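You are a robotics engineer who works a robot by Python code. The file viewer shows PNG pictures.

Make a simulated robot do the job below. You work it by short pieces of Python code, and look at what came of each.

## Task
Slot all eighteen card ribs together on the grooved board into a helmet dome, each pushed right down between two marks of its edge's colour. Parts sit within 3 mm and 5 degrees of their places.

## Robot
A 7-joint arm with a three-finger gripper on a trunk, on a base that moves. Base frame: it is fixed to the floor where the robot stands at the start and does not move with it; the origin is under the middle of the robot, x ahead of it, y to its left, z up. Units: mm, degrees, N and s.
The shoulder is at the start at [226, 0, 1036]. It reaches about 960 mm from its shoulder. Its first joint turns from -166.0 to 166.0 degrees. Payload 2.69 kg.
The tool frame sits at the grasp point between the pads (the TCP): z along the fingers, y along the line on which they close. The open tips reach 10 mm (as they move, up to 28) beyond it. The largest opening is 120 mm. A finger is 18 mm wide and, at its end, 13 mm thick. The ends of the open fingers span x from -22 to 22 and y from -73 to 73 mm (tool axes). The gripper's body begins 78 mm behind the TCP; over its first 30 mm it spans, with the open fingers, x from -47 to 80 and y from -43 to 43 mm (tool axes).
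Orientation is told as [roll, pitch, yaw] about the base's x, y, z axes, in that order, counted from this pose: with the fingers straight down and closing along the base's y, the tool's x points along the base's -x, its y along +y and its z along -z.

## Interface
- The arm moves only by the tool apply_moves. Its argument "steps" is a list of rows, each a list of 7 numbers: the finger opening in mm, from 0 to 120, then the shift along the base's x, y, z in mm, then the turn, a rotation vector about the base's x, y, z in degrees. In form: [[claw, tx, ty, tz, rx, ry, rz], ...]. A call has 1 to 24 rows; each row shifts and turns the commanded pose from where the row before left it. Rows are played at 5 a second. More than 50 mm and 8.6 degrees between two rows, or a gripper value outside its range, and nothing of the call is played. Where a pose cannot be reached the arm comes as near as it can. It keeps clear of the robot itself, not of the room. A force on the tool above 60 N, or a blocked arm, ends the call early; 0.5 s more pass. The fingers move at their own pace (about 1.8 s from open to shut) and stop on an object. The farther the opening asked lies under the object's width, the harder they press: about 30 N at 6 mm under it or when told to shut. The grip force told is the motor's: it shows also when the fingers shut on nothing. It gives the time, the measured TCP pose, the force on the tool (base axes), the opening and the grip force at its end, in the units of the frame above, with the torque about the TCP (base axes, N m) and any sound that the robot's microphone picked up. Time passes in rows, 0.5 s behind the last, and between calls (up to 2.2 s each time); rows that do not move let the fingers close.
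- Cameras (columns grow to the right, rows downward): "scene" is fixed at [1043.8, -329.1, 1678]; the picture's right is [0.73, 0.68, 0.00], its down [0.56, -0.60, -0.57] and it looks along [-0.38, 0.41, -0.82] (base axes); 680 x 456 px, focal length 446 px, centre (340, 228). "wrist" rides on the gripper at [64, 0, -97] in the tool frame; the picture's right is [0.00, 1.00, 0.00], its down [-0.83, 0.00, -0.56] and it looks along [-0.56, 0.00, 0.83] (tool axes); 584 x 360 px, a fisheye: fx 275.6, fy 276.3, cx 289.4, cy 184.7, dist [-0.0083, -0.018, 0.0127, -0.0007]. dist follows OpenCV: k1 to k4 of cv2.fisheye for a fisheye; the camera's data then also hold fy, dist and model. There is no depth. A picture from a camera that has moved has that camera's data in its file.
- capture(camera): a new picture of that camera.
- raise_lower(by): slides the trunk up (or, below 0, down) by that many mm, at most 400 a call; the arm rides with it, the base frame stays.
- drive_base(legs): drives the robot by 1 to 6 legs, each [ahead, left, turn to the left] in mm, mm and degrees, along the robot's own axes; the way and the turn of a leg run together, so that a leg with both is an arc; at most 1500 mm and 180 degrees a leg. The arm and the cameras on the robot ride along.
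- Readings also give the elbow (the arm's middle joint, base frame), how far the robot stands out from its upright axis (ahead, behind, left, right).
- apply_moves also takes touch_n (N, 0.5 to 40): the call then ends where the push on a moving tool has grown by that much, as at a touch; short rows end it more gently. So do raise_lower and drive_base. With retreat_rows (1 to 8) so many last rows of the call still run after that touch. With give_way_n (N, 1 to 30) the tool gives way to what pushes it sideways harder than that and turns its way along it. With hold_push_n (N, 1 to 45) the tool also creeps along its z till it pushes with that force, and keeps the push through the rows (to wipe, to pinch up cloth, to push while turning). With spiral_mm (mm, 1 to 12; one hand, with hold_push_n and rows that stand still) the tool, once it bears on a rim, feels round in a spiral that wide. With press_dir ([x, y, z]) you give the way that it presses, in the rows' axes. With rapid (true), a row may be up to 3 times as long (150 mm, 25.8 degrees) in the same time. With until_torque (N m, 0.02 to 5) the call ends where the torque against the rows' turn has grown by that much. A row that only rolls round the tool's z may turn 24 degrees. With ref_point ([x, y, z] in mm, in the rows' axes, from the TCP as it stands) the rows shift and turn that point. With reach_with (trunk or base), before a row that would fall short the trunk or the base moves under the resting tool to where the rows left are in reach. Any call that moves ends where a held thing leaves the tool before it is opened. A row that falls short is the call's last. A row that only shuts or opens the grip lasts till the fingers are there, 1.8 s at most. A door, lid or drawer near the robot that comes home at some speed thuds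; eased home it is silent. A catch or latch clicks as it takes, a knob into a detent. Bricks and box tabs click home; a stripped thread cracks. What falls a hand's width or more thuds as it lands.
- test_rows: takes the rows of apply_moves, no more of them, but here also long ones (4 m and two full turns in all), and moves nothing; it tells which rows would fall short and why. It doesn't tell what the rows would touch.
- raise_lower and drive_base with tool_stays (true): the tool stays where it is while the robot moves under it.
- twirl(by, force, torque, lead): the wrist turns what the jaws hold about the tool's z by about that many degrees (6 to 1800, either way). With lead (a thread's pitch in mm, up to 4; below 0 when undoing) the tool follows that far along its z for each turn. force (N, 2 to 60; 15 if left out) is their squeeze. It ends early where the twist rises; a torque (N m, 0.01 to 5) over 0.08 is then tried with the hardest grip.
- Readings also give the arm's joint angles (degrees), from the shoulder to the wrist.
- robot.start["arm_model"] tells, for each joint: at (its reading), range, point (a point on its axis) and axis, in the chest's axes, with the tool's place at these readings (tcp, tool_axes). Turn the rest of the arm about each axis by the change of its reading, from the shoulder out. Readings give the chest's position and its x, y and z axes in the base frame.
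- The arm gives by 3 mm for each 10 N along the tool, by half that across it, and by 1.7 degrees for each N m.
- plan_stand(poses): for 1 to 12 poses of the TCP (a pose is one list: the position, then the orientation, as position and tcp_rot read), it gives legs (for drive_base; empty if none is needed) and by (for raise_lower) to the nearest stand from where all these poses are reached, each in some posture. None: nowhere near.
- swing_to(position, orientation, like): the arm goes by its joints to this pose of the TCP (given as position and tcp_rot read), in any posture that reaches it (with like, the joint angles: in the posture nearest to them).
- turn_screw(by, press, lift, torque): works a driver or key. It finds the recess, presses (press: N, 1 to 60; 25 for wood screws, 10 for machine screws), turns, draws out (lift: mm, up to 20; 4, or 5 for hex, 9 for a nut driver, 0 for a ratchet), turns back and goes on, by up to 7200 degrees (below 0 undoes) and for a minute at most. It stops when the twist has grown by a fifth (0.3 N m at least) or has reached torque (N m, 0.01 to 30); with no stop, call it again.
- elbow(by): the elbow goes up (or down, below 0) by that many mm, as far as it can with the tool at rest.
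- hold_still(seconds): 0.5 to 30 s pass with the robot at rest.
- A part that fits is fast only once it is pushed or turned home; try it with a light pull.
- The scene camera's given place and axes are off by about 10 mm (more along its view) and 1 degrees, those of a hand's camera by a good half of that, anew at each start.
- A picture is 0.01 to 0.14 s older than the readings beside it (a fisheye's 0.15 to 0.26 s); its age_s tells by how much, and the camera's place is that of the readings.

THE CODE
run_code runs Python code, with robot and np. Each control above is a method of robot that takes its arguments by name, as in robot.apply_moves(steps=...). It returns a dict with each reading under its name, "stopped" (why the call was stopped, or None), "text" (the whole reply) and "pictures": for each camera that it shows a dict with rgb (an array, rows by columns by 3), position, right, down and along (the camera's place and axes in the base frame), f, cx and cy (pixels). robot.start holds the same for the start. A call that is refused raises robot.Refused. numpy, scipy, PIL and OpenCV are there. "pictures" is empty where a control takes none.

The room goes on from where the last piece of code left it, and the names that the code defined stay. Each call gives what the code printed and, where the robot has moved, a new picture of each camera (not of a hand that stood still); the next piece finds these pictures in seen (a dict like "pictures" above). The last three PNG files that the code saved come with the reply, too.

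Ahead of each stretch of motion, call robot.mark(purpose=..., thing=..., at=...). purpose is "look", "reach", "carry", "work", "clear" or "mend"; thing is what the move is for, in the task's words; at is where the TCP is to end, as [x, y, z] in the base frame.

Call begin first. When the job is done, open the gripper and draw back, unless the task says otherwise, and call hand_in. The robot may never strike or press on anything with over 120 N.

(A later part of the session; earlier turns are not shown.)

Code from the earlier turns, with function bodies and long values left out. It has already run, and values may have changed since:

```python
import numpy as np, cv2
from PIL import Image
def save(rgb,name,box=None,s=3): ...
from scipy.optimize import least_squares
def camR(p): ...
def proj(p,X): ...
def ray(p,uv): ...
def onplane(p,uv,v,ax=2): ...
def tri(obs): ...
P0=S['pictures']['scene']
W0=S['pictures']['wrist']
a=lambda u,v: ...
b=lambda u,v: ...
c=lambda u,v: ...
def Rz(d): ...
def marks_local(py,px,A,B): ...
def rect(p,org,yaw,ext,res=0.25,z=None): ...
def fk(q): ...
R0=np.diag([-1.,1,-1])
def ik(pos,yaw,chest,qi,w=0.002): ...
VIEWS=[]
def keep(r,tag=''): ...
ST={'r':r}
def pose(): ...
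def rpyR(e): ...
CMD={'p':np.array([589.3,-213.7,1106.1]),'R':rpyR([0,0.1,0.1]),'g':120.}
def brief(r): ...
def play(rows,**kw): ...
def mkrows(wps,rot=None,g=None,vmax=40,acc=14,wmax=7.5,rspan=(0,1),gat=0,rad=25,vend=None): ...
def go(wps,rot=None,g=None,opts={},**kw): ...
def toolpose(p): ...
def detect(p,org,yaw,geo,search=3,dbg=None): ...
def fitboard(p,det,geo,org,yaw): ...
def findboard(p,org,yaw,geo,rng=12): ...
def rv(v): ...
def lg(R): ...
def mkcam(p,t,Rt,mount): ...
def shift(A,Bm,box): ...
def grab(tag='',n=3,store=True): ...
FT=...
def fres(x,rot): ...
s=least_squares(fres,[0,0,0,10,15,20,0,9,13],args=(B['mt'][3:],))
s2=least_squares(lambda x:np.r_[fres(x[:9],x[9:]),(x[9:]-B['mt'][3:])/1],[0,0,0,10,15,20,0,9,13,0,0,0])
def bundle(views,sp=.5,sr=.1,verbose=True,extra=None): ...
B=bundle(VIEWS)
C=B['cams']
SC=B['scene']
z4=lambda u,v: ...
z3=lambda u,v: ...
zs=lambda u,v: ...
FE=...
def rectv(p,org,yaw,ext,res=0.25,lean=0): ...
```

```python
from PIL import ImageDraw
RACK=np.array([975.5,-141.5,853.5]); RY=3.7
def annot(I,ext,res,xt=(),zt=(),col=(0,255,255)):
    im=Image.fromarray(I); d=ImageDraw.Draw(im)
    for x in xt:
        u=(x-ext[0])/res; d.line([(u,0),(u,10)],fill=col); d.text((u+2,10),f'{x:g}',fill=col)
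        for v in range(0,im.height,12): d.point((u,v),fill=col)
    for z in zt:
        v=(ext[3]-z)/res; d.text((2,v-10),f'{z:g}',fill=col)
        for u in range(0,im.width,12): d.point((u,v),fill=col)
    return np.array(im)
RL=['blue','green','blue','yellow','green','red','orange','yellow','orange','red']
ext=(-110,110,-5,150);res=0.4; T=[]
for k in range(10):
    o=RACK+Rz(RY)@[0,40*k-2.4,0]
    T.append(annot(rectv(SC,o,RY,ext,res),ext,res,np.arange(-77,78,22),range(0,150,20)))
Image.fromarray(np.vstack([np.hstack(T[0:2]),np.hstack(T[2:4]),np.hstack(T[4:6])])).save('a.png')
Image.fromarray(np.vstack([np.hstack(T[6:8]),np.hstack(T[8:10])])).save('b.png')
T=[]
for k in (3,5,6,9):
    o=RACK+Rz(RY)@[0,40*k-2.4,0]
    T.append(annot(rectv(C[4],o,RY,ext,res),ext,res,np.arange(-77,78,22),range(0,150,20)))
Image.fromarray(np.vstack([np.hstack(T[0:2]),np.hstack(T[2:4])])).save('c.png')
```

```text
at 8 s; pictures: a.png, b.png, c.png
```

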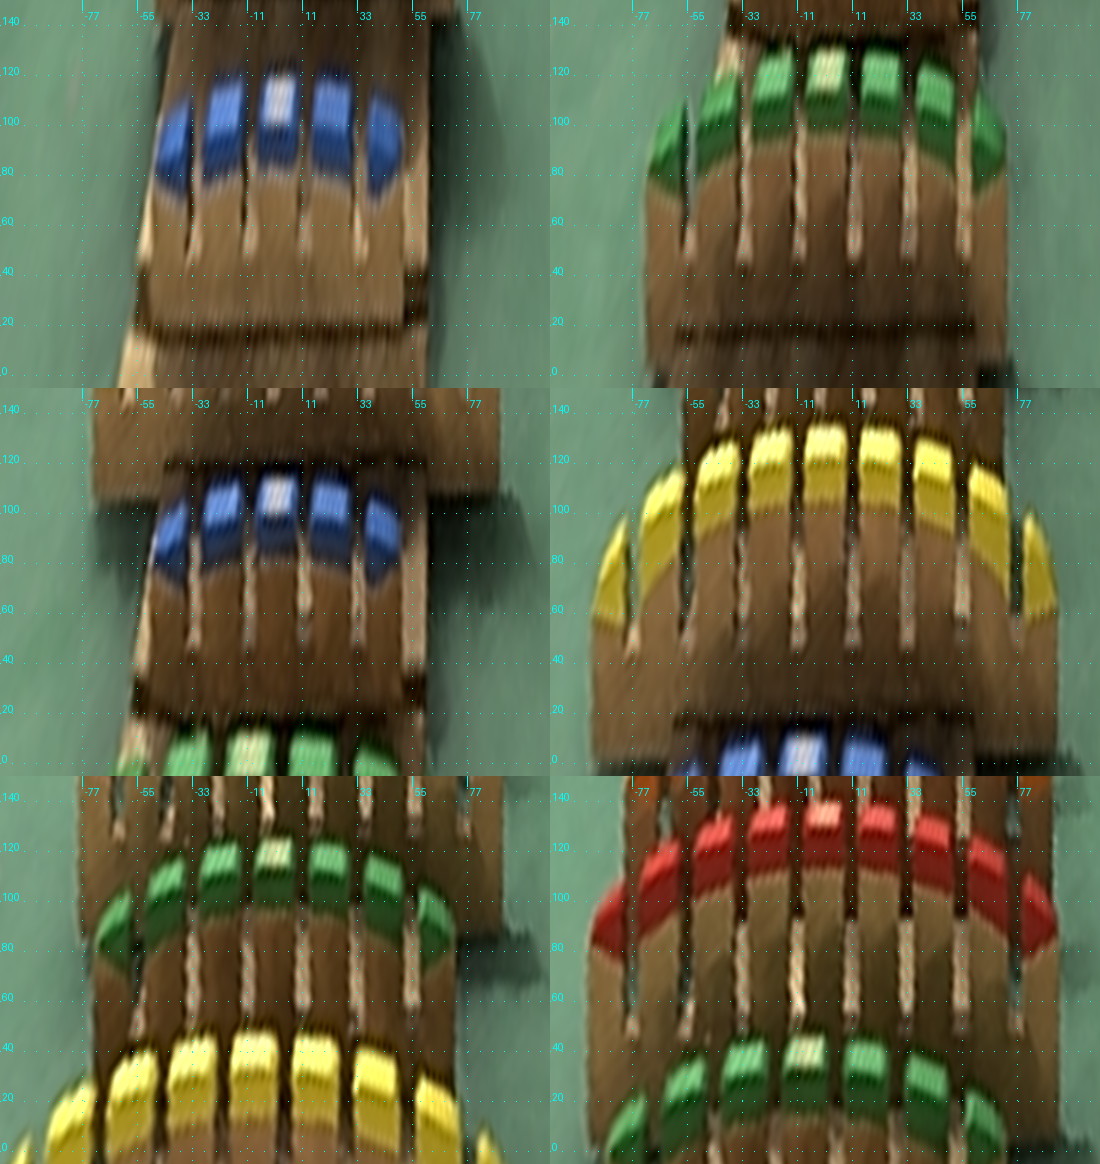

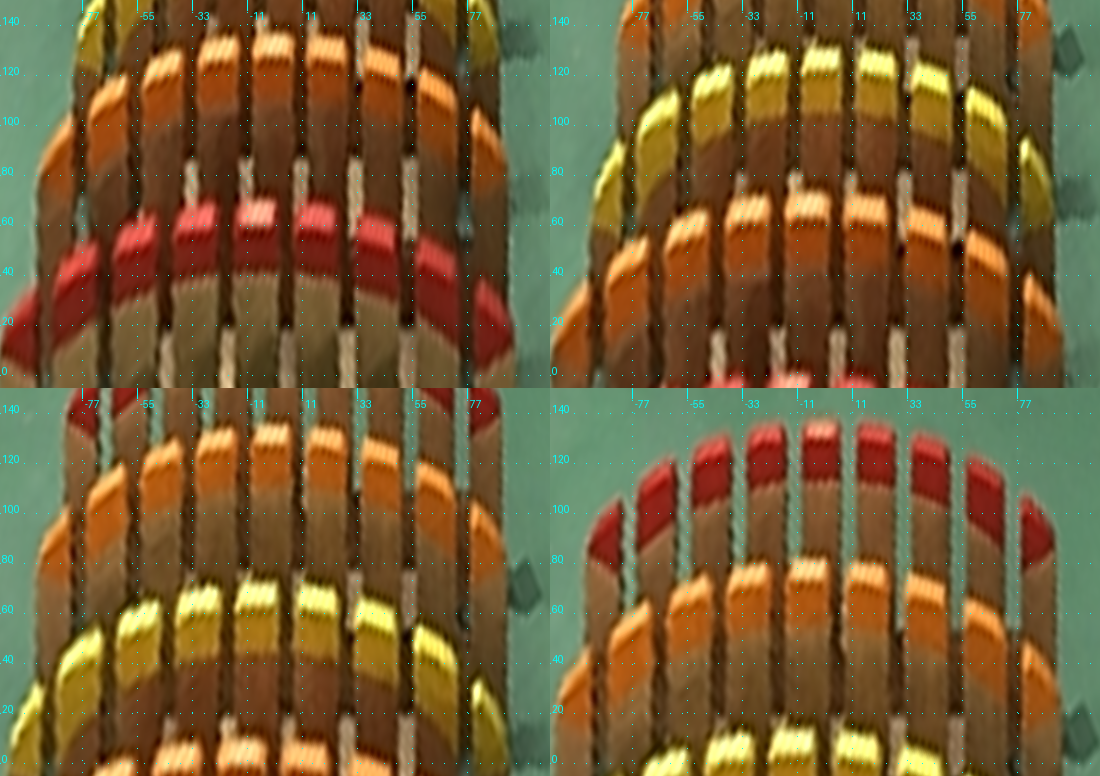

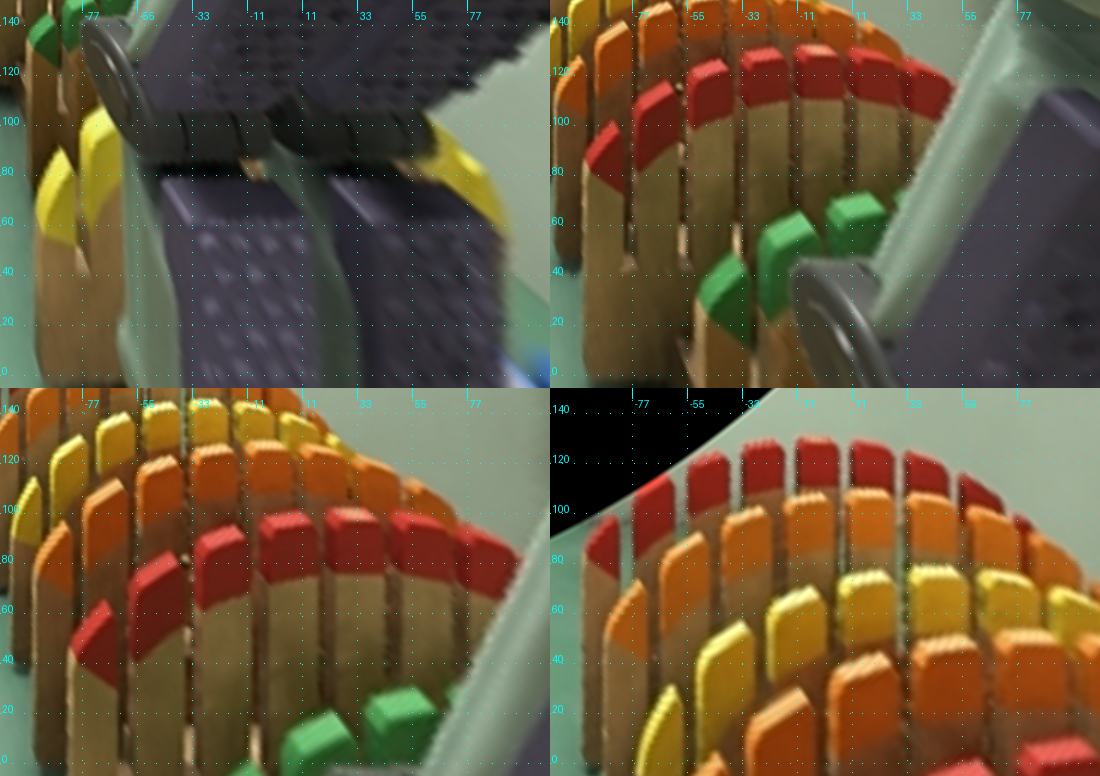

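```python
GEO=(22.,22.,111.8,132.)
p=C[2]; o,y_,e=fitboard(p,p['det'],GEO,B['bd'][:3],B['bd'][3]); print(o,y_,e)
ext=(-125,125,-112,20);res=0.17
I=rect(p,o,y_,ext,res); im=Image.fromarray(I); d=ImageDraw.Draw(im)
for x in (-94,-72,-50,0,50,72,94):
    u=(x-ext[0])/res
    for v in range(0,im.height,10): d.point((u,v),fill=(0,255,255))
im.save('a.png')
import matplotlib; matplotlib.use('Agg'); import matplotlib.pyplot as plt
I=rect(p,o,y_,(-40,-10,-112,112),0.1).astype(float).mean(1)
plt.figure(figsize=(15,5)); plt.plot(np.arange(-112,112,.1),I[:,0]); plt.xticks(np.arange(-110,111,11)); plt.xlim(-112,0); plt.grid(); plt.tight_layout(); plt.savefig('b.png'); plt.close()
```

```text
[638.18 -58.95 869.56] 4.1115110960661045 0.19081711909105092
Traceback (most recent call last):
  File "code18", line 10, in <module>
    import matplotlib; matplotlib.use('Agg'); import matplotlib.pyplot as plt
    ^^^^^^^^^^^^^^^^^
ModuleNotFoundError: No module named 'matplotlib'
at 8 s; pictures: a.png
```

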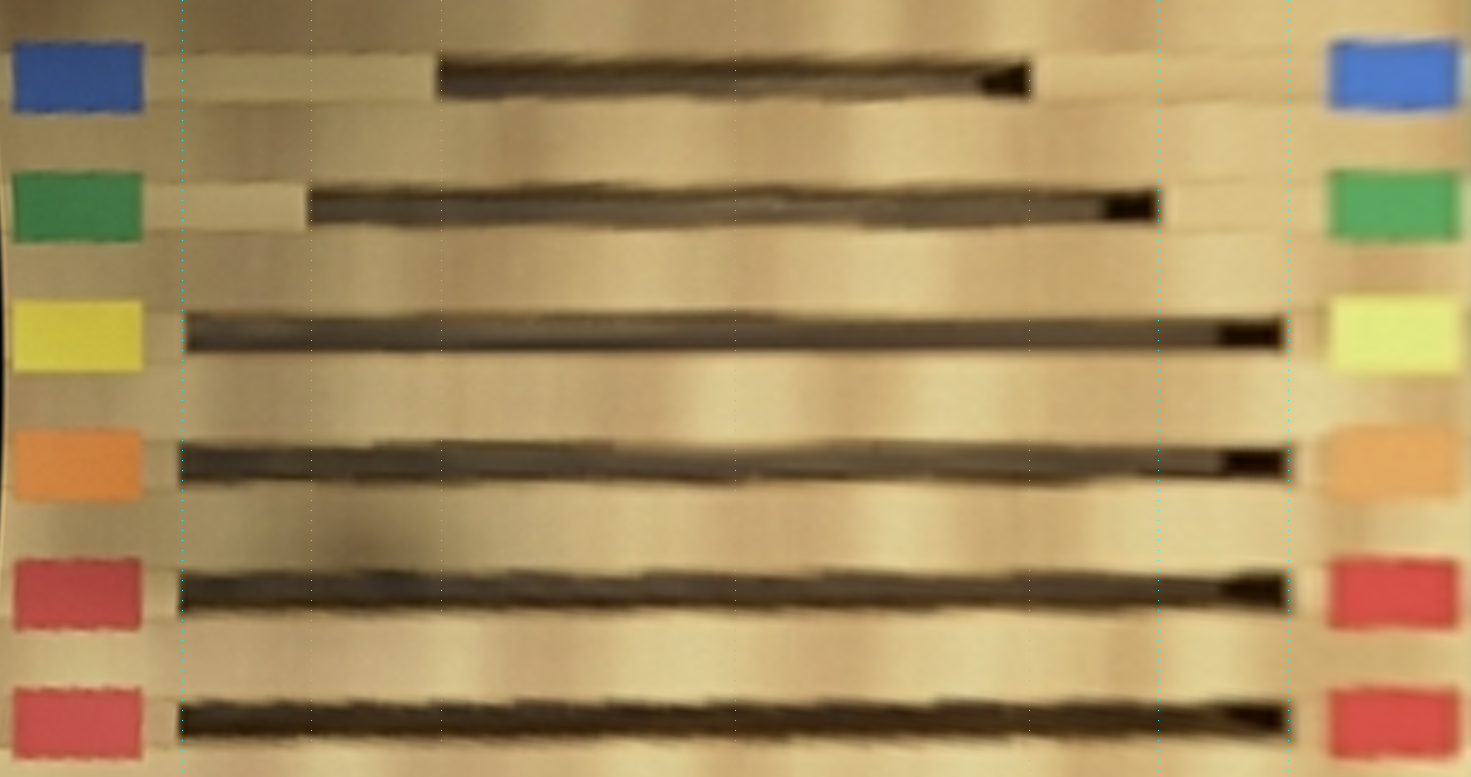

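```python
MT=B['mt'].copy()
def cam(p): return mkcam(p,p['tcp'],rpyR(p['rot'])@R0,MT)
def camg(p):
    t,R=toolpose(p); Rt=R@rv(-B['gv'][3:]); t=t-Rt@B['gv'][:3]
    R1=rpyR(p['rot'])@R0
    return mkcam(p,(t+p['tcp'])/2,rv(lg(Rt@R1.T)/2)@R1,MT)
def gos(wps,rot=None,g=None,settle=1,opts={},**kw):
    rows=mkrows(wps,rot,g,**kw); rows+= [[rows[-1][0],0,0,0,0,0,0]]*settle
    assert len(rows)<=24,len(rows)
    return play(rows,**opts)
robot.mark(purpose="reach",thing="blue rib",at=[976,-141.5,997])
r=gos([[950,-141,1020],[976,-141.5,997]],rot=[0,0.2,4.0],g=24,settle=2)
p=grab('hover_b1'); save(p['rgb'],'a.png',(190,0,390,300),4)
```

```text
t 9.0 pos [973.7, -139.3, 995.3] rot [0.1, 0.0, 3.7] F [0.6, 0.0, -0.2] T [-0.02, 0.0, 0.03] w 24.1 gf 0.1 STOP: None
    mean force: [0.3, -0.27, -0.17] | joint angles: [43.1, 108.4, -87.6, 57.7, -75.4, 101.8, -167.3] | joints allow a turn about the tool's z of: [340.0, 0.0] | cmd [ 976.  -141.5  997. ]
at 9 s; pictures: scene, wrist, a.png
```

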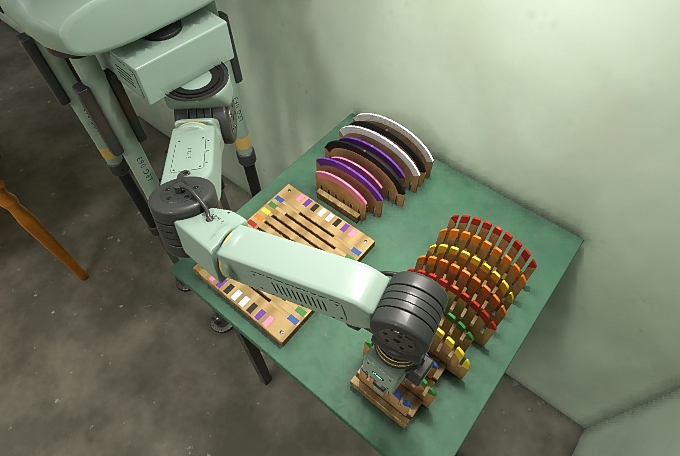

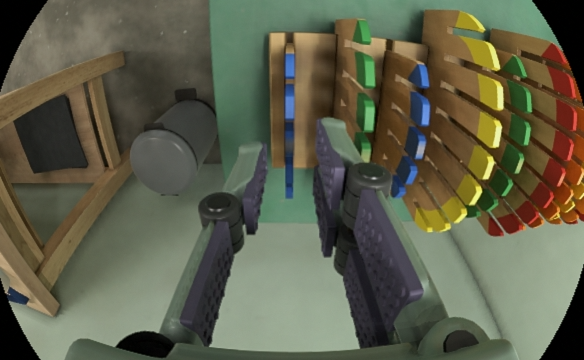

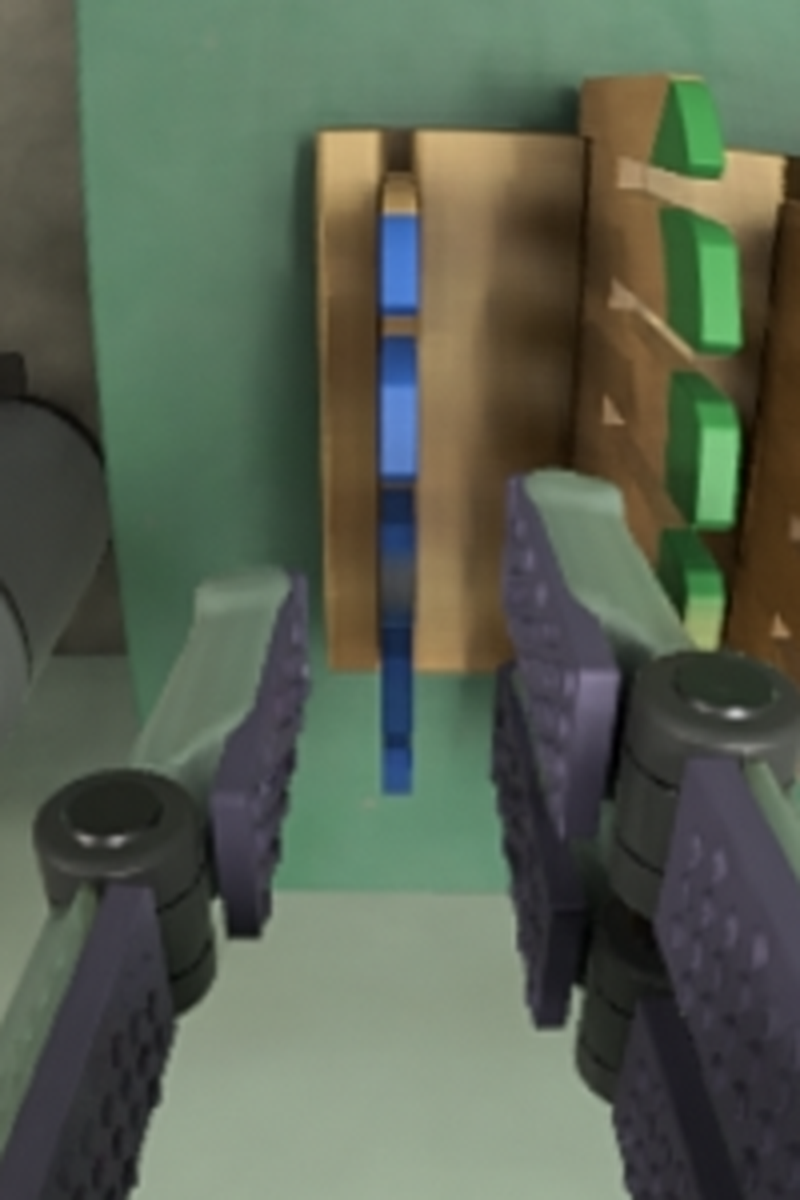

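```python
p=VIEWS[-1]; c5=camg(p); print(c5['t'],lg(c5['Rt']@R0), toolpose(p)[0])
z5=lambda u,v:(c5,np.array([190+u/4-.5,v/4-.5]))
for k,o in dict(rack_nl=[z5(318,131),z4(125,222)],rack_fl=[z5(332,671),z4(160,778)],b1sh=[z5(399,213),z4(203,465)],b1far=[z5(397,794),z4(222,972)],g1sh=[z5(685,80),z4(509,319)]).items():
    X,e=tri(o); print(k,X,np.round(e,2))
print(onplane(c5,[z5(318,131)[1],z5(332,671)[1]],870.5),onplane(c5,[z5(399,175)[1]],854))
ct=mkcam(p,np.zeros(3),np.eye(3),MT)
for uv,x in [((305,575),9),((312,690),-9),((508,476),22),((503,610),4),((494,770),-22),((199,590),9),((622,492),22),((135,765),9),((218,792),9),((246,792),9),((582,670),22),((617,670),22)]:
    print(uv,onplane(ct,z5(*uv)[1],x,0)[0])
ext=(-110,110,-5,150);res=0.4; T=[]
for k in (1,2,3,4):
    o=RACK+Rz(RY)@[0,40*k-2.4,0]
    T.append(annot(rectv(c5,o,RY,ext,res),ext,res,np.arange(-77,78,22),range(0,150,20)))
Image.fromarray(np.vstack([np.hstack(T[0:2]),np.hstack(T[2:4])])).save('c.png')
save(p['rgb'],'a.png',(260,20,320,210),6)
```

```text
[ 973.35 -140.38  995.52] [0.09 0.05 3.74] [ 973.13 -141.9   995.26]
rack_nl [ 915.48 -161.51  872.79] [0.92 0.71]
rack_fl [1033.81 -152.7   873.32] [0.91 0.69]
b1sh [ 924.27 -145.16  934.85] [0.8  0.55]
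b1far [1020.29 -138.43  937.24] [0.86 0.59]
g1sh [ 900.15 -107.46  934.42] [0.39 0.28]
[[ 915.6  -160.96  870.5 ]
 [1035.53 -151.95  870.5 ]] [[ 924.76 -144.77  854.  ]]
(305, 575) [  9.   -12.23  26.71]
(312, 690) [ -9.   -12.09  29.39]
(508, 476) [22.   11.95 27.16]
(503, 610) [ 4.   12.33 27.66]
(494, 770) [-22.   12.8  29.9]
(199, 590) [  9.   -24.72  22.58]
(622, 492) [22.   24.88 23.04]
(135, 765) [  9.   -24.93 -13.99]
(218, 792) [  9.   -16.58 -17.96]
(246, 792) [  9.   -14.08 -17.9 ]
(582, 670) [ 22.    14.12 -18.48]
(617, 670) [ 22.    17.05 -18.38]
at 9 s; pictures: c.png, a.png
```

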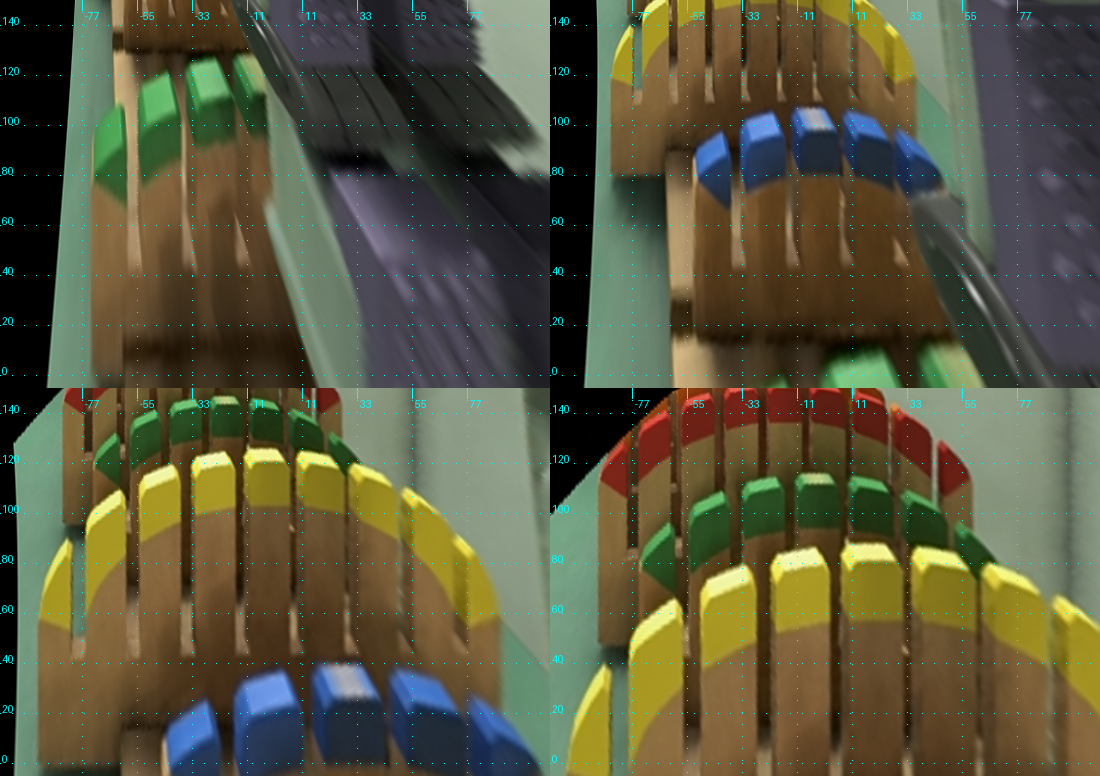

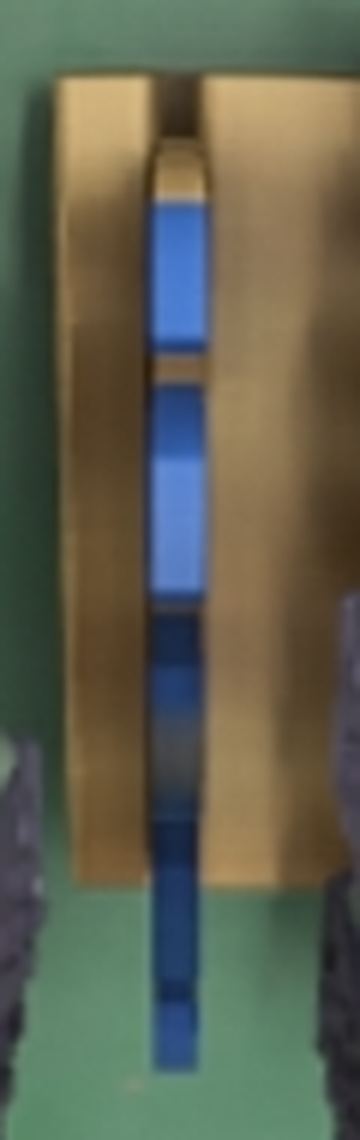

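```python
z6=lambda u,v:np.array([260+u/6-.5,20+v/6-.5])
n_=onplane(c5,z6(179,203),935)[0]; f_=onplane(c5,z6(175.5,1068),937)[0]; bt=onplane(c5,z6(179,140),854)[0]
print(n_,f_,bt,np.degrees(np.arctan2(f_[1]-n_[1],f_[0]-n_[0])))
ctr=n_+Rz(4.0)@[49.2,0,0]; print(ctr)
d=np.r_[ctr[:2]-c5['t'][:2],955-c5['t'][2]]; print(d)
robot.mark(purpose="reach",thing="blue rib",at=list(CMD['p']+d))
rows=mkrows([CMD['p']+d*[1,1,.3],CMD['p']+d],rot=[0,0.2,4.2],acc=10,vmax=20)
rows+=[[0,0,0,0,0,0,0]]*2
r=play(rows)
p=grab('grip_b1'); save(p['rgb'],'a.png',(190,0,390,300),4)
```

```text
[ 924.63 -144.65  935.  ] [1020.17 -137.86  937.  ] [ 924.39 -144.73  854.  ] 4.0651962937773485
[ 973.71 -141.22  935.  ]
[  0.36  -0.83 -40.52]
t 11.3 pos [975.9, -142.3, 955.2] rot [0.1, 0.0, 4.3] F [0.7, 0.0, 1.1] T [-0.01, -0.02, 0.01] w 5.2 gf 28.6 STOP: None
    mean force: [0.1, 0.06, 0.32] | joint angles: [44.5, 105.4, -88.8, 61.3, -76.9, 98.4, -166.4] | joints allow a turn about the tool's z of: [340.0, 0.0] | cmd [ 976.4 -142.3  956.5]
at 11 s; pictures: scene, wrist, a.png
```

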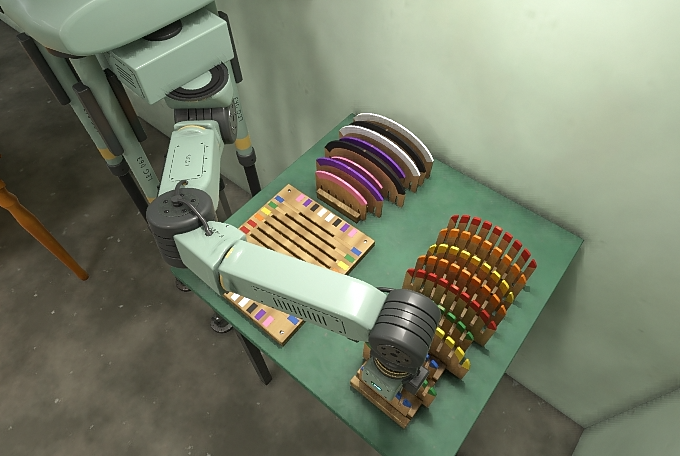

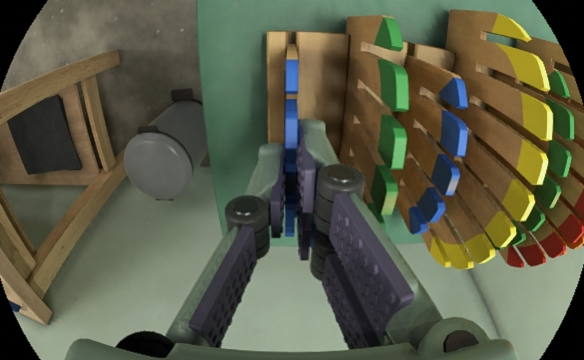

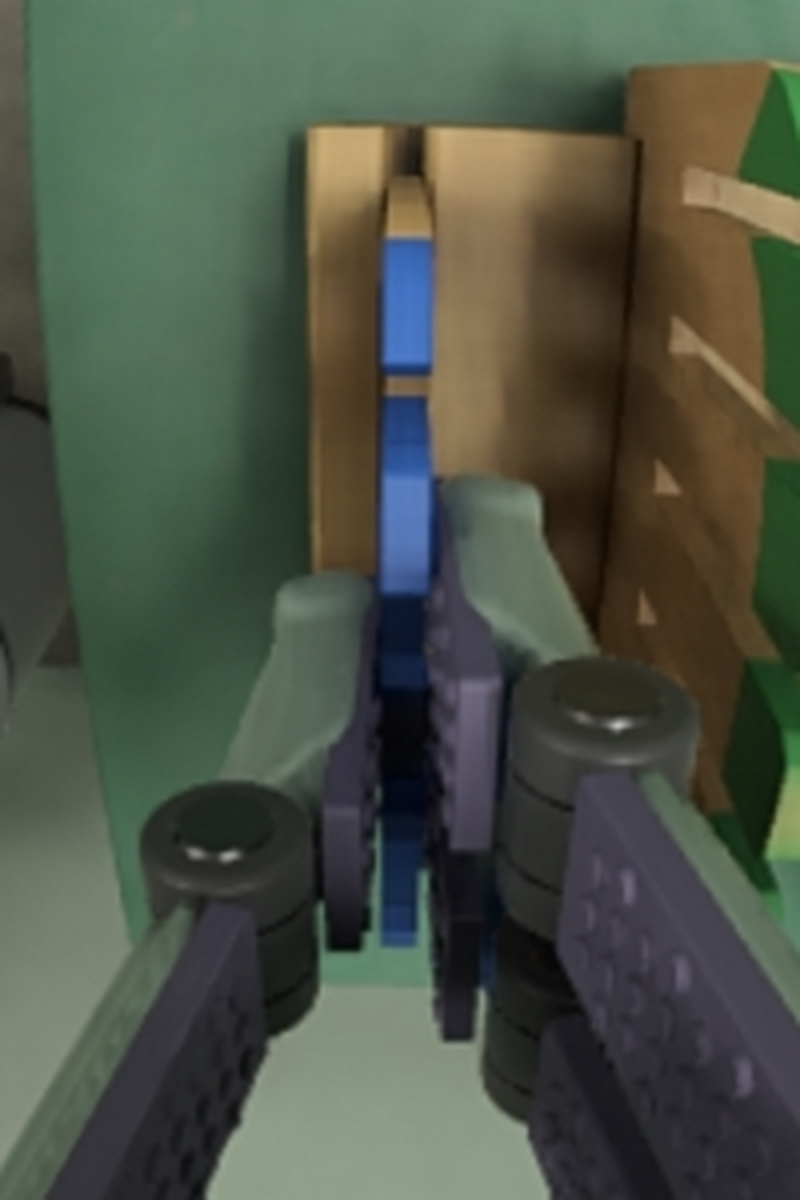

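```python
CT=mkcam(W0,np.zeros(3),np.eye(3),MT)
zz=lambda u,v:np.array([190+u/4-.5,v/4-.5])
print('bottom',onplane(CT,zz(406,177),101.5),'shoulder',onplane(CT,zz(408,239),20.5),'far',onplane(CT,zz(399,945),18.5))
BD=B['bd'].copy(); BD[2]=869.3
def bw(x,y,z=0,bd=None):
    bd=BD if bd is None else bd
    return Rz(bd[3])@[x,y,z]+bd[:3]
tgt=bw(2.0,-99,101.7+10); print(tgt)
robot.mark(purpose="carry",thing="blue rib",at=list(tgt))
up=CMD['p']+[0,0,50]
r=gos([up,tgt+[0,0,25],tgt],rot=[0,0.2,4.3],settle=2,vmax=42,acc=12,rad=22)
p=grab('over_g0'); save(p['rgb'],'a.png',(190,0,390,300),4)
p['det'],o,y_,e=findboard(camg(p),BD[:3],BD[3],GEO,4); print(len(p['det']),o,y_,e)
```

```text
bottom [[ 51.28  -0.15 101.5 ]] shoulder [[50.77 -0.21 20.5 ]] far [[-44.8  -0.2  18.5]]
[ 647.52 -157.4   981.  ]
t 14.2 pos [646.4, -156.6, 980.9] rot [0.1, 0.0, 4.3] F [-0.7, 0.4, -0.9] T [0.03, 0.01, -0.01] w 5.2 gf 29.1 STOP: None
    mean force: [-0.2, -0.7, -0.6] | joint angles: [97.5, 106.5, -65.9, 128.4, -61.8, 97.6, -147.9] | joints allow a turn about the tool's z of: [20.0, -30.0] | cmd [ 647.5 -157.4  981. ]
15 [638.24 -59.62 870.45] 4.061978813250613 0.2677080953012641
at 14 s; pictures: scene, wrist, a.png
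```

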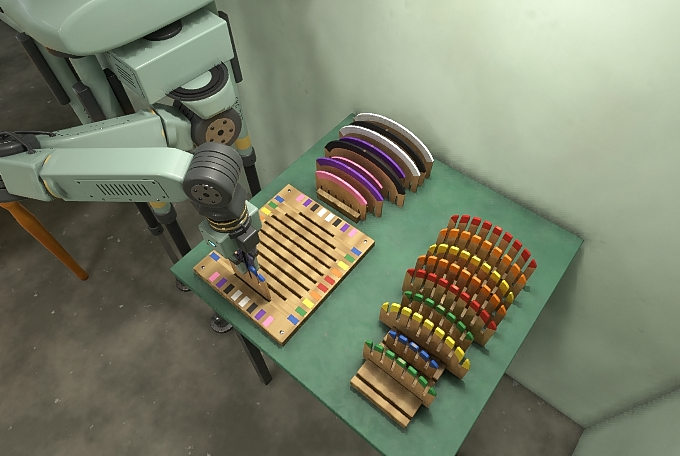

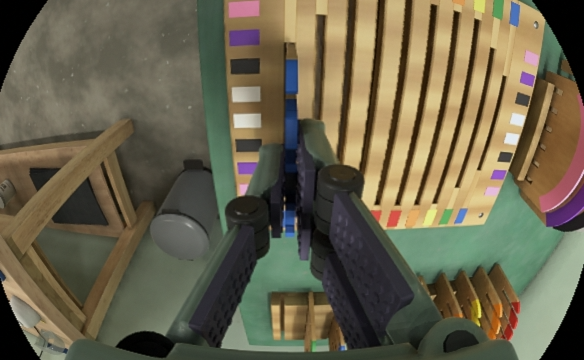

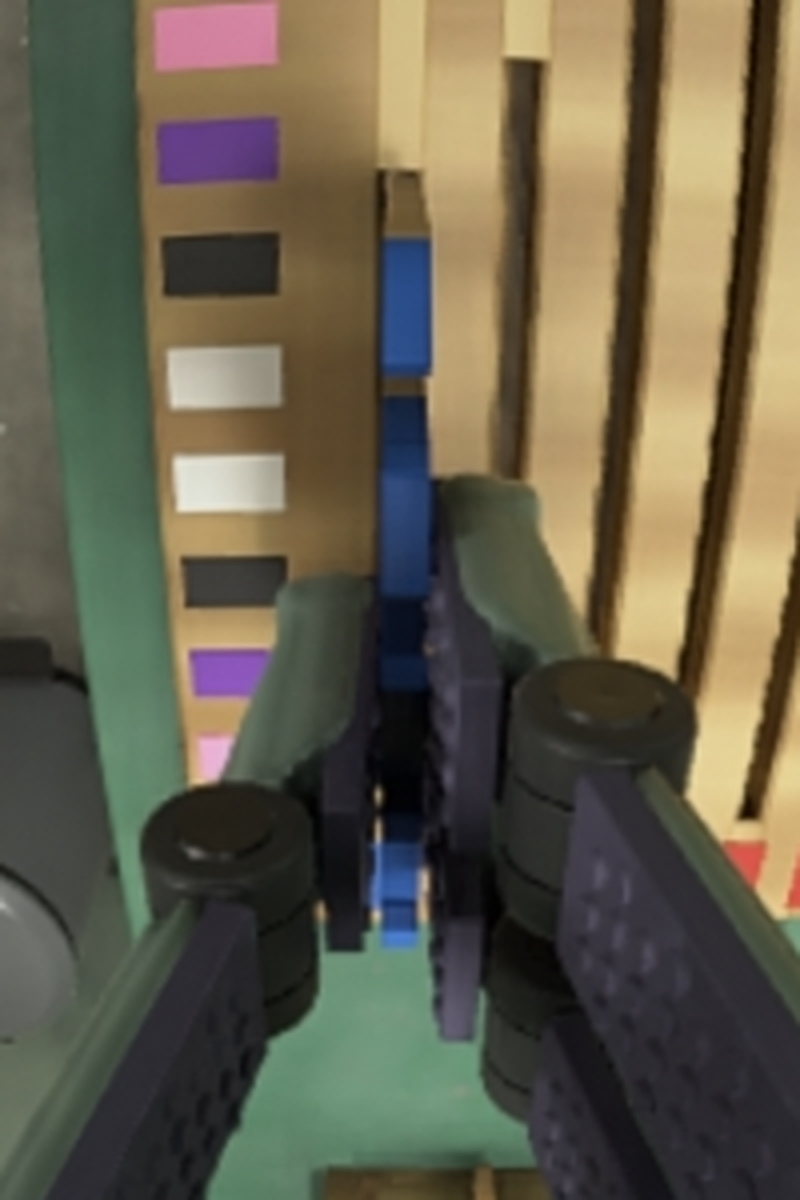

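```python
def loc(p,verbose=True):
    c0=camg(p)
    det,o,y_,e=findboard(c0,BD[:3],BD[3],GEO,0 if len(detect(c0,BD[:3],BD[3],GEO))>=5 else 4); p['det']=det
    M,_=marks_local(*GEO); ks=list(det); X=M[ks]@Rz(BD[3]).T+BD[:3]; U=np.array([det[k] for k in ks])
    f=lambda x:np.r_[((proj(mkcam(p,c0['t']+x[:3],rv(x[3:])@c0['Rt'],MT),X)-U)/.2).ravel(),x[:3]/1.5,x[3:]/.12]
    s=least_squares(f,np.zeros(6),loss='soft_l1',f_scale=2); x=s.x
    cq=mkcam(p,c0['t']+x[:3],rv(x[3:])@c0['Rt'],MT)
    cq['tb']=Rz(BD[3]).T@(cq['t']-BD[:3]); cq['Rb']=Rz(BD[3]).T@cq['Rt']
    if verbose: print('n',len(ks),'corr',x,'rms',np.sqrt(np.mean(s.fun[:-6]**2)).round(2),'tool in board',cq['tb'],lg(cq['Rb']@R0))
    return cq
cq=loc(VIEWS[-1])
print('rib bottom centre',cq['tb']+cq['Rb']@[1.9,-.15,101.5],'near end',cq['tb']+cq['Rb']@[51.2,-.15,101.5])
print('groove near end',(onplane(cq,[zz(378,170),zz(424,170),zz(503,58),zz(548,60)],BD[2])-BD[:3])@Rz(BD[3]))
```

```text
n 15 corr [ 0.06  0.83 -1.09 -0.01 -0.09  0.04] rms 1.31 tool in board [  1.07 -97.73 109.74] [ 0.11 -0.06  0.21]
rib bottom centre [ -0.73 -97.69   8.24] near end [-50.03 -97.87   8.19]
groove near end [[ -50.75 -102.84    0.  ]
 [ -50.86  -94.61    0.  ]
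 [ -72.52  -81.1     0.  ]
 [ -72.65  -73.11    0.  ]]
at 14 s; pictures: none, as the robot has not moved
```

```python
def Bv(v): return Rz(BD[3])@np.array(v,float)
def row(d=(0,0,0),w=(0,0,0),g=None): return [CMD['g'] if g is None else g,*d,*w]
robot.mark(purpose="work",thing="blue rib",at=list(bw(1.9,-99,86)))
z0=ST['r']['position'][2]
rows=[row(Bv([.75,-1.2,-3]),(0,0,-.2))]+[row((0,0,-4))]*5+[row((0,0,-2))]*3
r=play(rows,touch_n=8); print('went down',z0-r['position'][2])
p=grab('in_g0'); save(p['rgb'],'a.png',(190,0,390,300),4); cq=loc(p)
print('rib bottom centre',cq['tb']+cq['Rb']@[1.9,-.15,101.5])
```

```text
t 15.8 pos [648.1, -158.2, 969.7] rot [0.0, 0.0, 4.3] F [-0.5, 0.3, 1.9] T [0.01, 0.01, -0.01] w 5.2 gf 28.1 STOP: stopped in row 5: the force on the tool changed by as much as was asked; the commanded pose now lies on the row's line, as far along as the tool got
    joint angles: [97.5, 105.7, -66.9, 129.1, -63.1, 97.1, -147.7] | joints allow a turn about the tool's z of: [30.0, -30.0] | stopped in row 5: the force on the tool changed by as much as was asked; the commanded pose now lies on the row's line, as far along as the tool got | cmd [ 648.1 -158.2  969.7]
went down 11.199999999999932
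n 15 corr [-0.31  1.57 -0.44  0.05 -0.08  0.06] rms 1.34 tool in board [  2.07 -98.43 100.26] [ 0.03 -0.11  0.22]
rib bottom centre [  0.37 -98.54  -1.24]
at 16 s; pictures: scene, wrist, a.png
```

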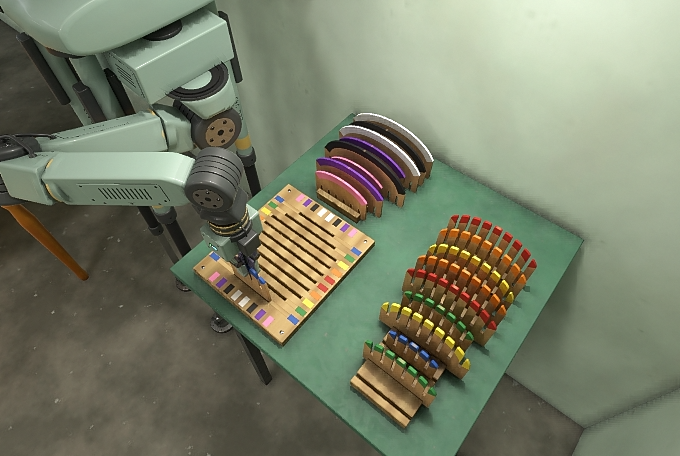

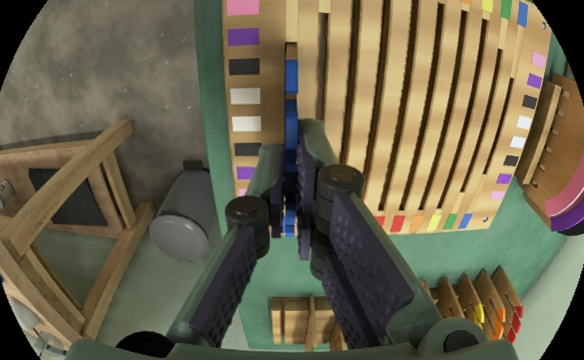

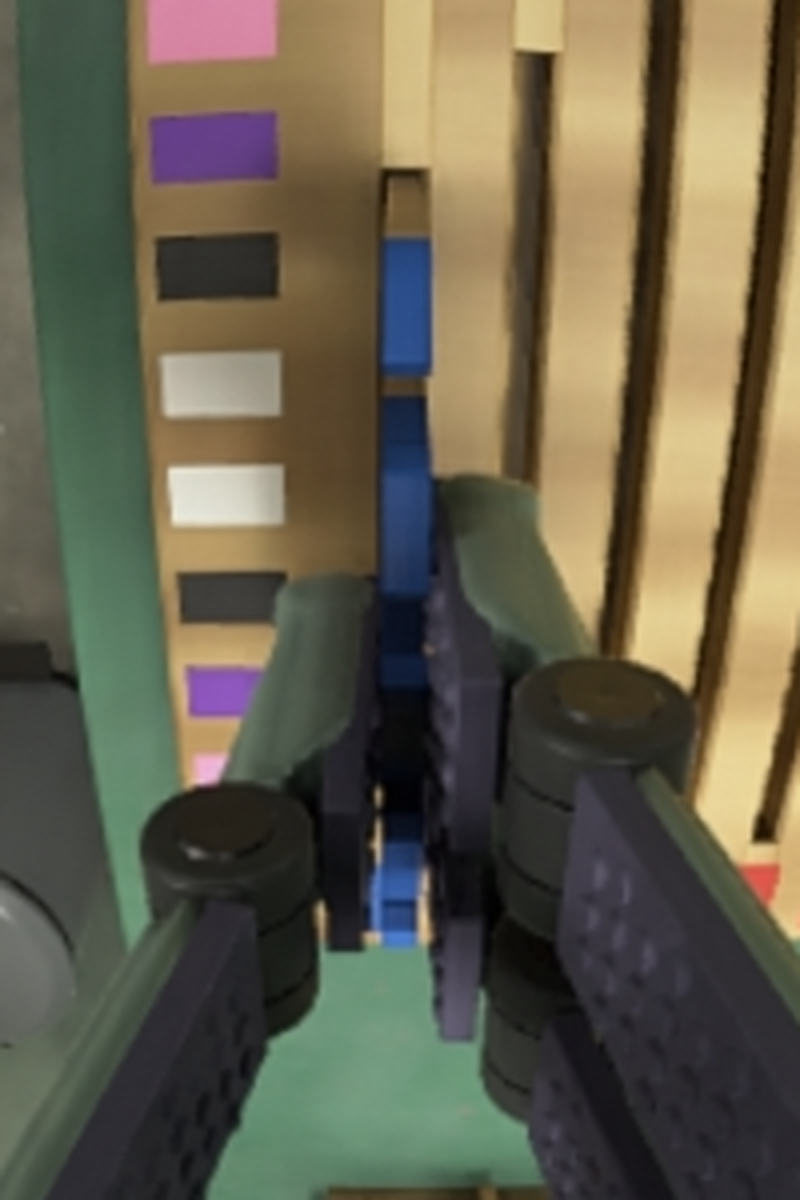

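```python
r=play([row(Bv([-.2,-.4,-1.5])),row((0,0,-1.5)),row(),row(),row()])
p=grab('in_g0b',store=False); cq=loc(p)
print('rib bottom centre',cq['tb']+cq['Rb']@[1.9,-.15,101.5])
```

```text
t 16.8 pos [645.3, -156.7, 969.9] rot [0.0, -0.2, 4.2] F [-2.2, -0.1, 6.6] T [0.01, -0.11, 0.0] w 5.2 gf 28.6 STOP: None
    mean force: [-2.07, -0.22, 6.91] | joint angles: [97.7, 105.5, -66.9, 129.4, -63.3, 96.9, -147.7] | joints allow a turn about the tool's z of: [30.0, -30.0] | cmd [ 647.9 -158.6  966.7]
n 15 corr [ 0.98  0.81 -0.77  0.04 -0.22  0.09] rms 1.32 tool in board [  1.04 -98.36  99.36] [ 0.04 -0.46  0.21]
rib bottom centre [ -0.04 -98.45  -2.15]
at 17 s; pictures: scene, wrist
```

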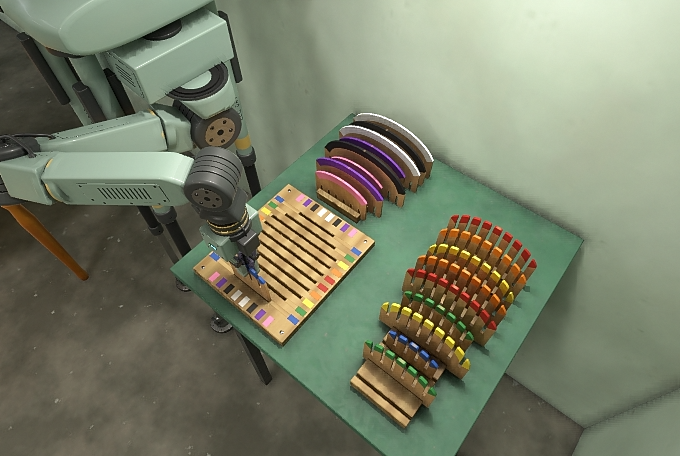

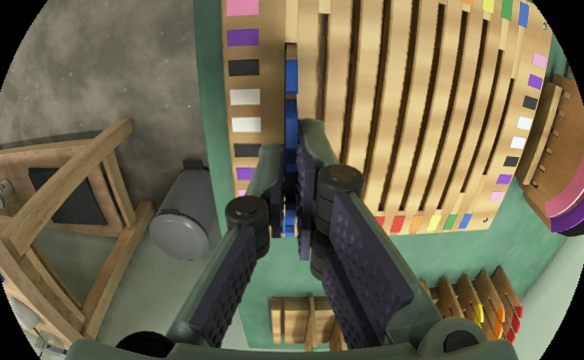

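```python
T=[]
for q in (VIEWS[-2],VIEWS[-1],p):
    T.append(np.array(Image.fromarray(q['rgb']).crop((275,30,307,70)).resize((480,600),Image.BICUBIC)))
Image.fromarray(np.hstack(T)).save('a.png')
for q in (VIEWS[-3],VIEWS[-2],VIEWS[-1],p): print(q['rgb'][38:50,290:293].mean((1,2)).round(0))
```

```text
[43. 41. 39. 38. 37. 42. 70. 75. 81. 90. 93. 96.]
[169. 168. 169. 160. 107.  57.  65.  76.  77.  80.  83.  82.]
[170. 169. 170. 146.  56.  29.  54.  69.  73.  78.  83.  83.]
[173. 168. 167. 168. 119.  39.  44.  67.  73.  79.  83.  84.]
at 17 s; pictures: a.png
```

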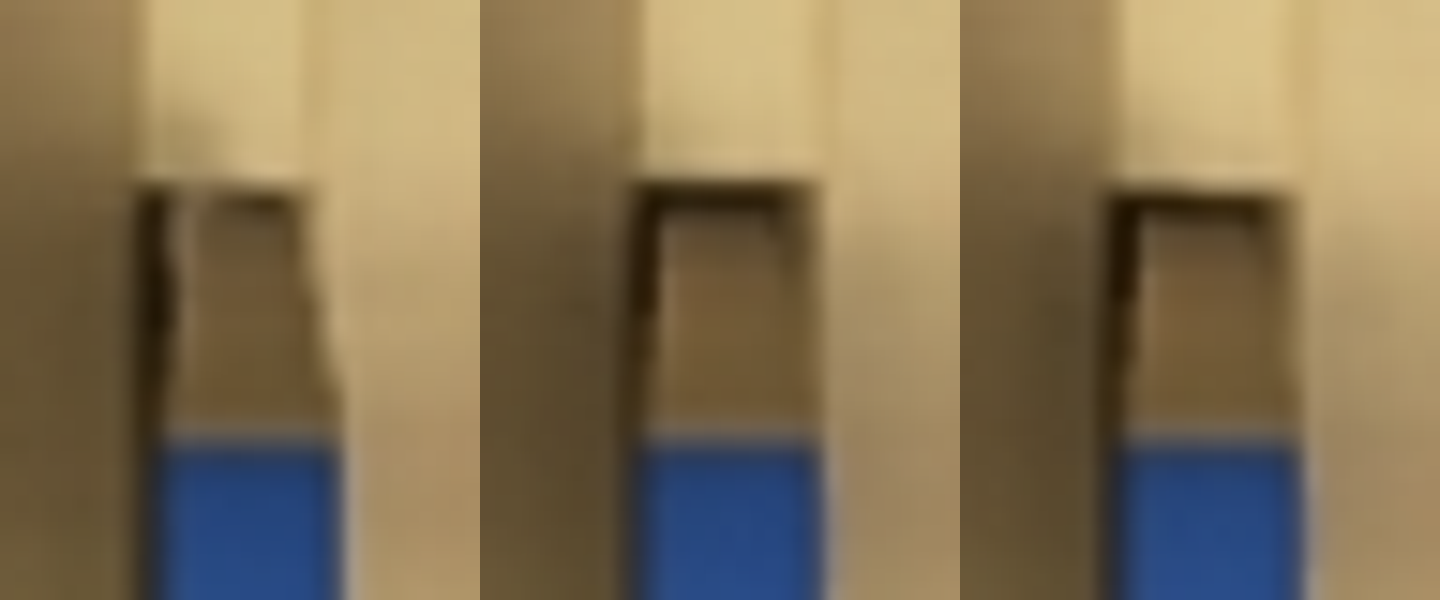

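```python
rows=[row(Bv([-1.3,0,2.0])),row(Bv([0,0,-2]))]+[row((0,0,-4))]*3+[row((0,0,-2))]*2
r=play(rows,touch_n=10)
p=grab('in_g0c',store=False); cq=loc(p)
print('rib bottom centre',cq['tb']+cq['Rb']@[1.9,-.15,101.5]); save(p['rgb'],'a.png',(190,0,390,300),4)
```

```text
t 18.8 pos [647.0, -157.8, 957.9] rot [0.1, 0.2, 4.2] F [-0.2, 0.9, 0.8] T [0.01, 0.03, -0.02] w 5.2 gf 28.5 STOP: stopped in row 7: the force on the tool changed by as much as was asked; the commanded pose now lies on the row's line, as far along as the tool got
    joint angles: [97.6, 104.6, -68.3, 130.3, -64.7, 96.4, -147.4] | joints allow a turn about the tool's z of: [40.0, -30.0] | stopped in row 7: the force on the tool changed by as much as was asked; the commanded pose now lies on the row's line, as far along as the tool got | cmd [ 647.  -157.8  957.9]
n 15 corr [-0.31  0.51 -1.48  0.02 -0.19  0.07] rms 1.01 tool in board [  0.64 -98.85  87.31] [ 0.1  -0.07  0.19]
rib bottom centre [ -1.13 -98.82 -14.19]
at 19 s; pictures: scene, wrist, a.png
```

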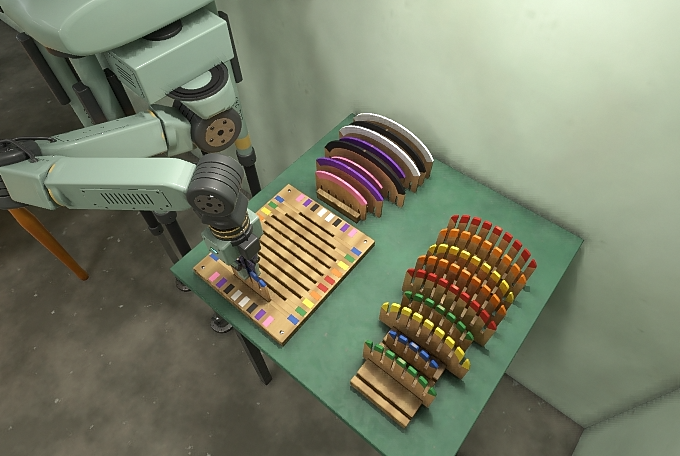

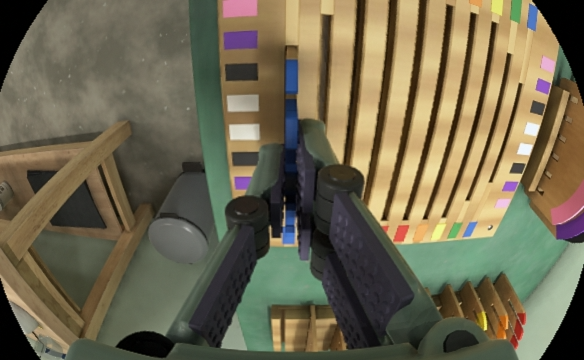

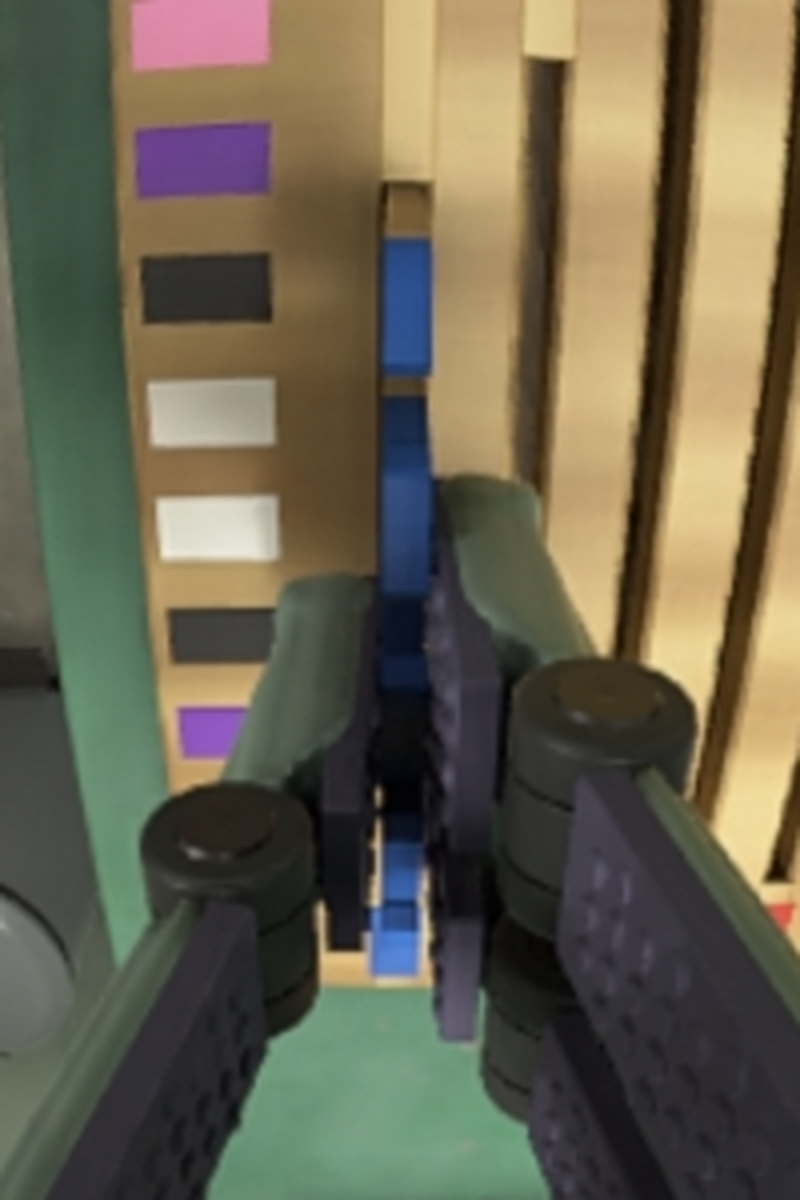

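```python
RACK=np.array([974.7,-141.7,853.3]); RY=4.05
def ztop(x,y): return 45+85.7*np.sqrt(np.maximum(0,1-(np.asarray(x)/107.)**2-(np.asarray(y)/126.)**2))
HL=dict(blue=50.1,green=72.0,yellow=92.7,orange=93.8,red=94.0); YL=dict(blue=99,green=77,yellow=55,orange=33,red=11)
def graspz(col): return RACK[2]+ztop(0,YL[col])+3.7
def rackp(k): return np.r_[(RACK+Rz(RY)@[0,40*k,0])[:2],graspz(RL[k])]
print([rackp(k) for k in range(10)])
def release(g=10,up=34):
    return [row(g=g),row((0,0,6),g=g),row((0,0,up-6-14),g=g),row((0,0,14),g=g)]
def leave_and_go(wps,g,rot,up=40,gopen=10,gat=None,**kw):
    # open a little where the hand stands, then one flowing path
    p0=CMD['p'].copy(); CMD['g']=gopen
    W=[p0+[0,0,up]]+list(wps); L=np.linalg.norm(np.diff(np.vstack([p0,W]),axis=0),axis=1).sum()
    rows=mkrows(W,rot,g,gat=(up+15)/L if gat is None else gat,**kw)
    rows=[row(g=gopen)]+rows+[row(g=g)]
    assert len(rows)<=24,len(rows)
    return play(rows)
robot.mark(purpose="reach",thing="green rib",at=list(rackp(1)))
t=rackp(1)
r=leave_and_go([t+[0,0,55],t],22,[0,0.15,4.2],up=58,rad=22,vmax=44,acc=12,vend=7)
p=grab('at_g1'); save(p['rgb'],'a.png',(190,0,390,300),4)
```

```text
[array([ 974.7 , -141.7 ,  955.01]), array([ 971.87, -101.8 ,  969.84]), array([969.05, -61.9 , 955.01]), array([966.22, -22.  , 979.1 ]), array([963.4 ,  17.9 , 969.84]), array([960.57,  57.8 , 987.37]), array([957.75,  97.7 , 984.71]), array([954.92, 137.6 , 979.1 ]), array([952.1 , 177.5 , 984.71]), array([949.27, 217.4 , 987.37])]
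t 22.3 pos [971.3, -102.8, 969.8] rot [0.2, 0.2, 4.1] F [0.0, 0.4, 0.0] T [0.02, -0.02, -0.01] w 22.1 gf 0.1 STOP: None
    joint angles: [43.0, 107.0, -88.5, 64.3, -75.0, 98.7, -161.6] | joints allow a turn about the tool's z of: [340.0, -10.0] | cmd [ 971.9 -101.8  969.8]
at 22 s; pictures: scene, wrist, a.png
```

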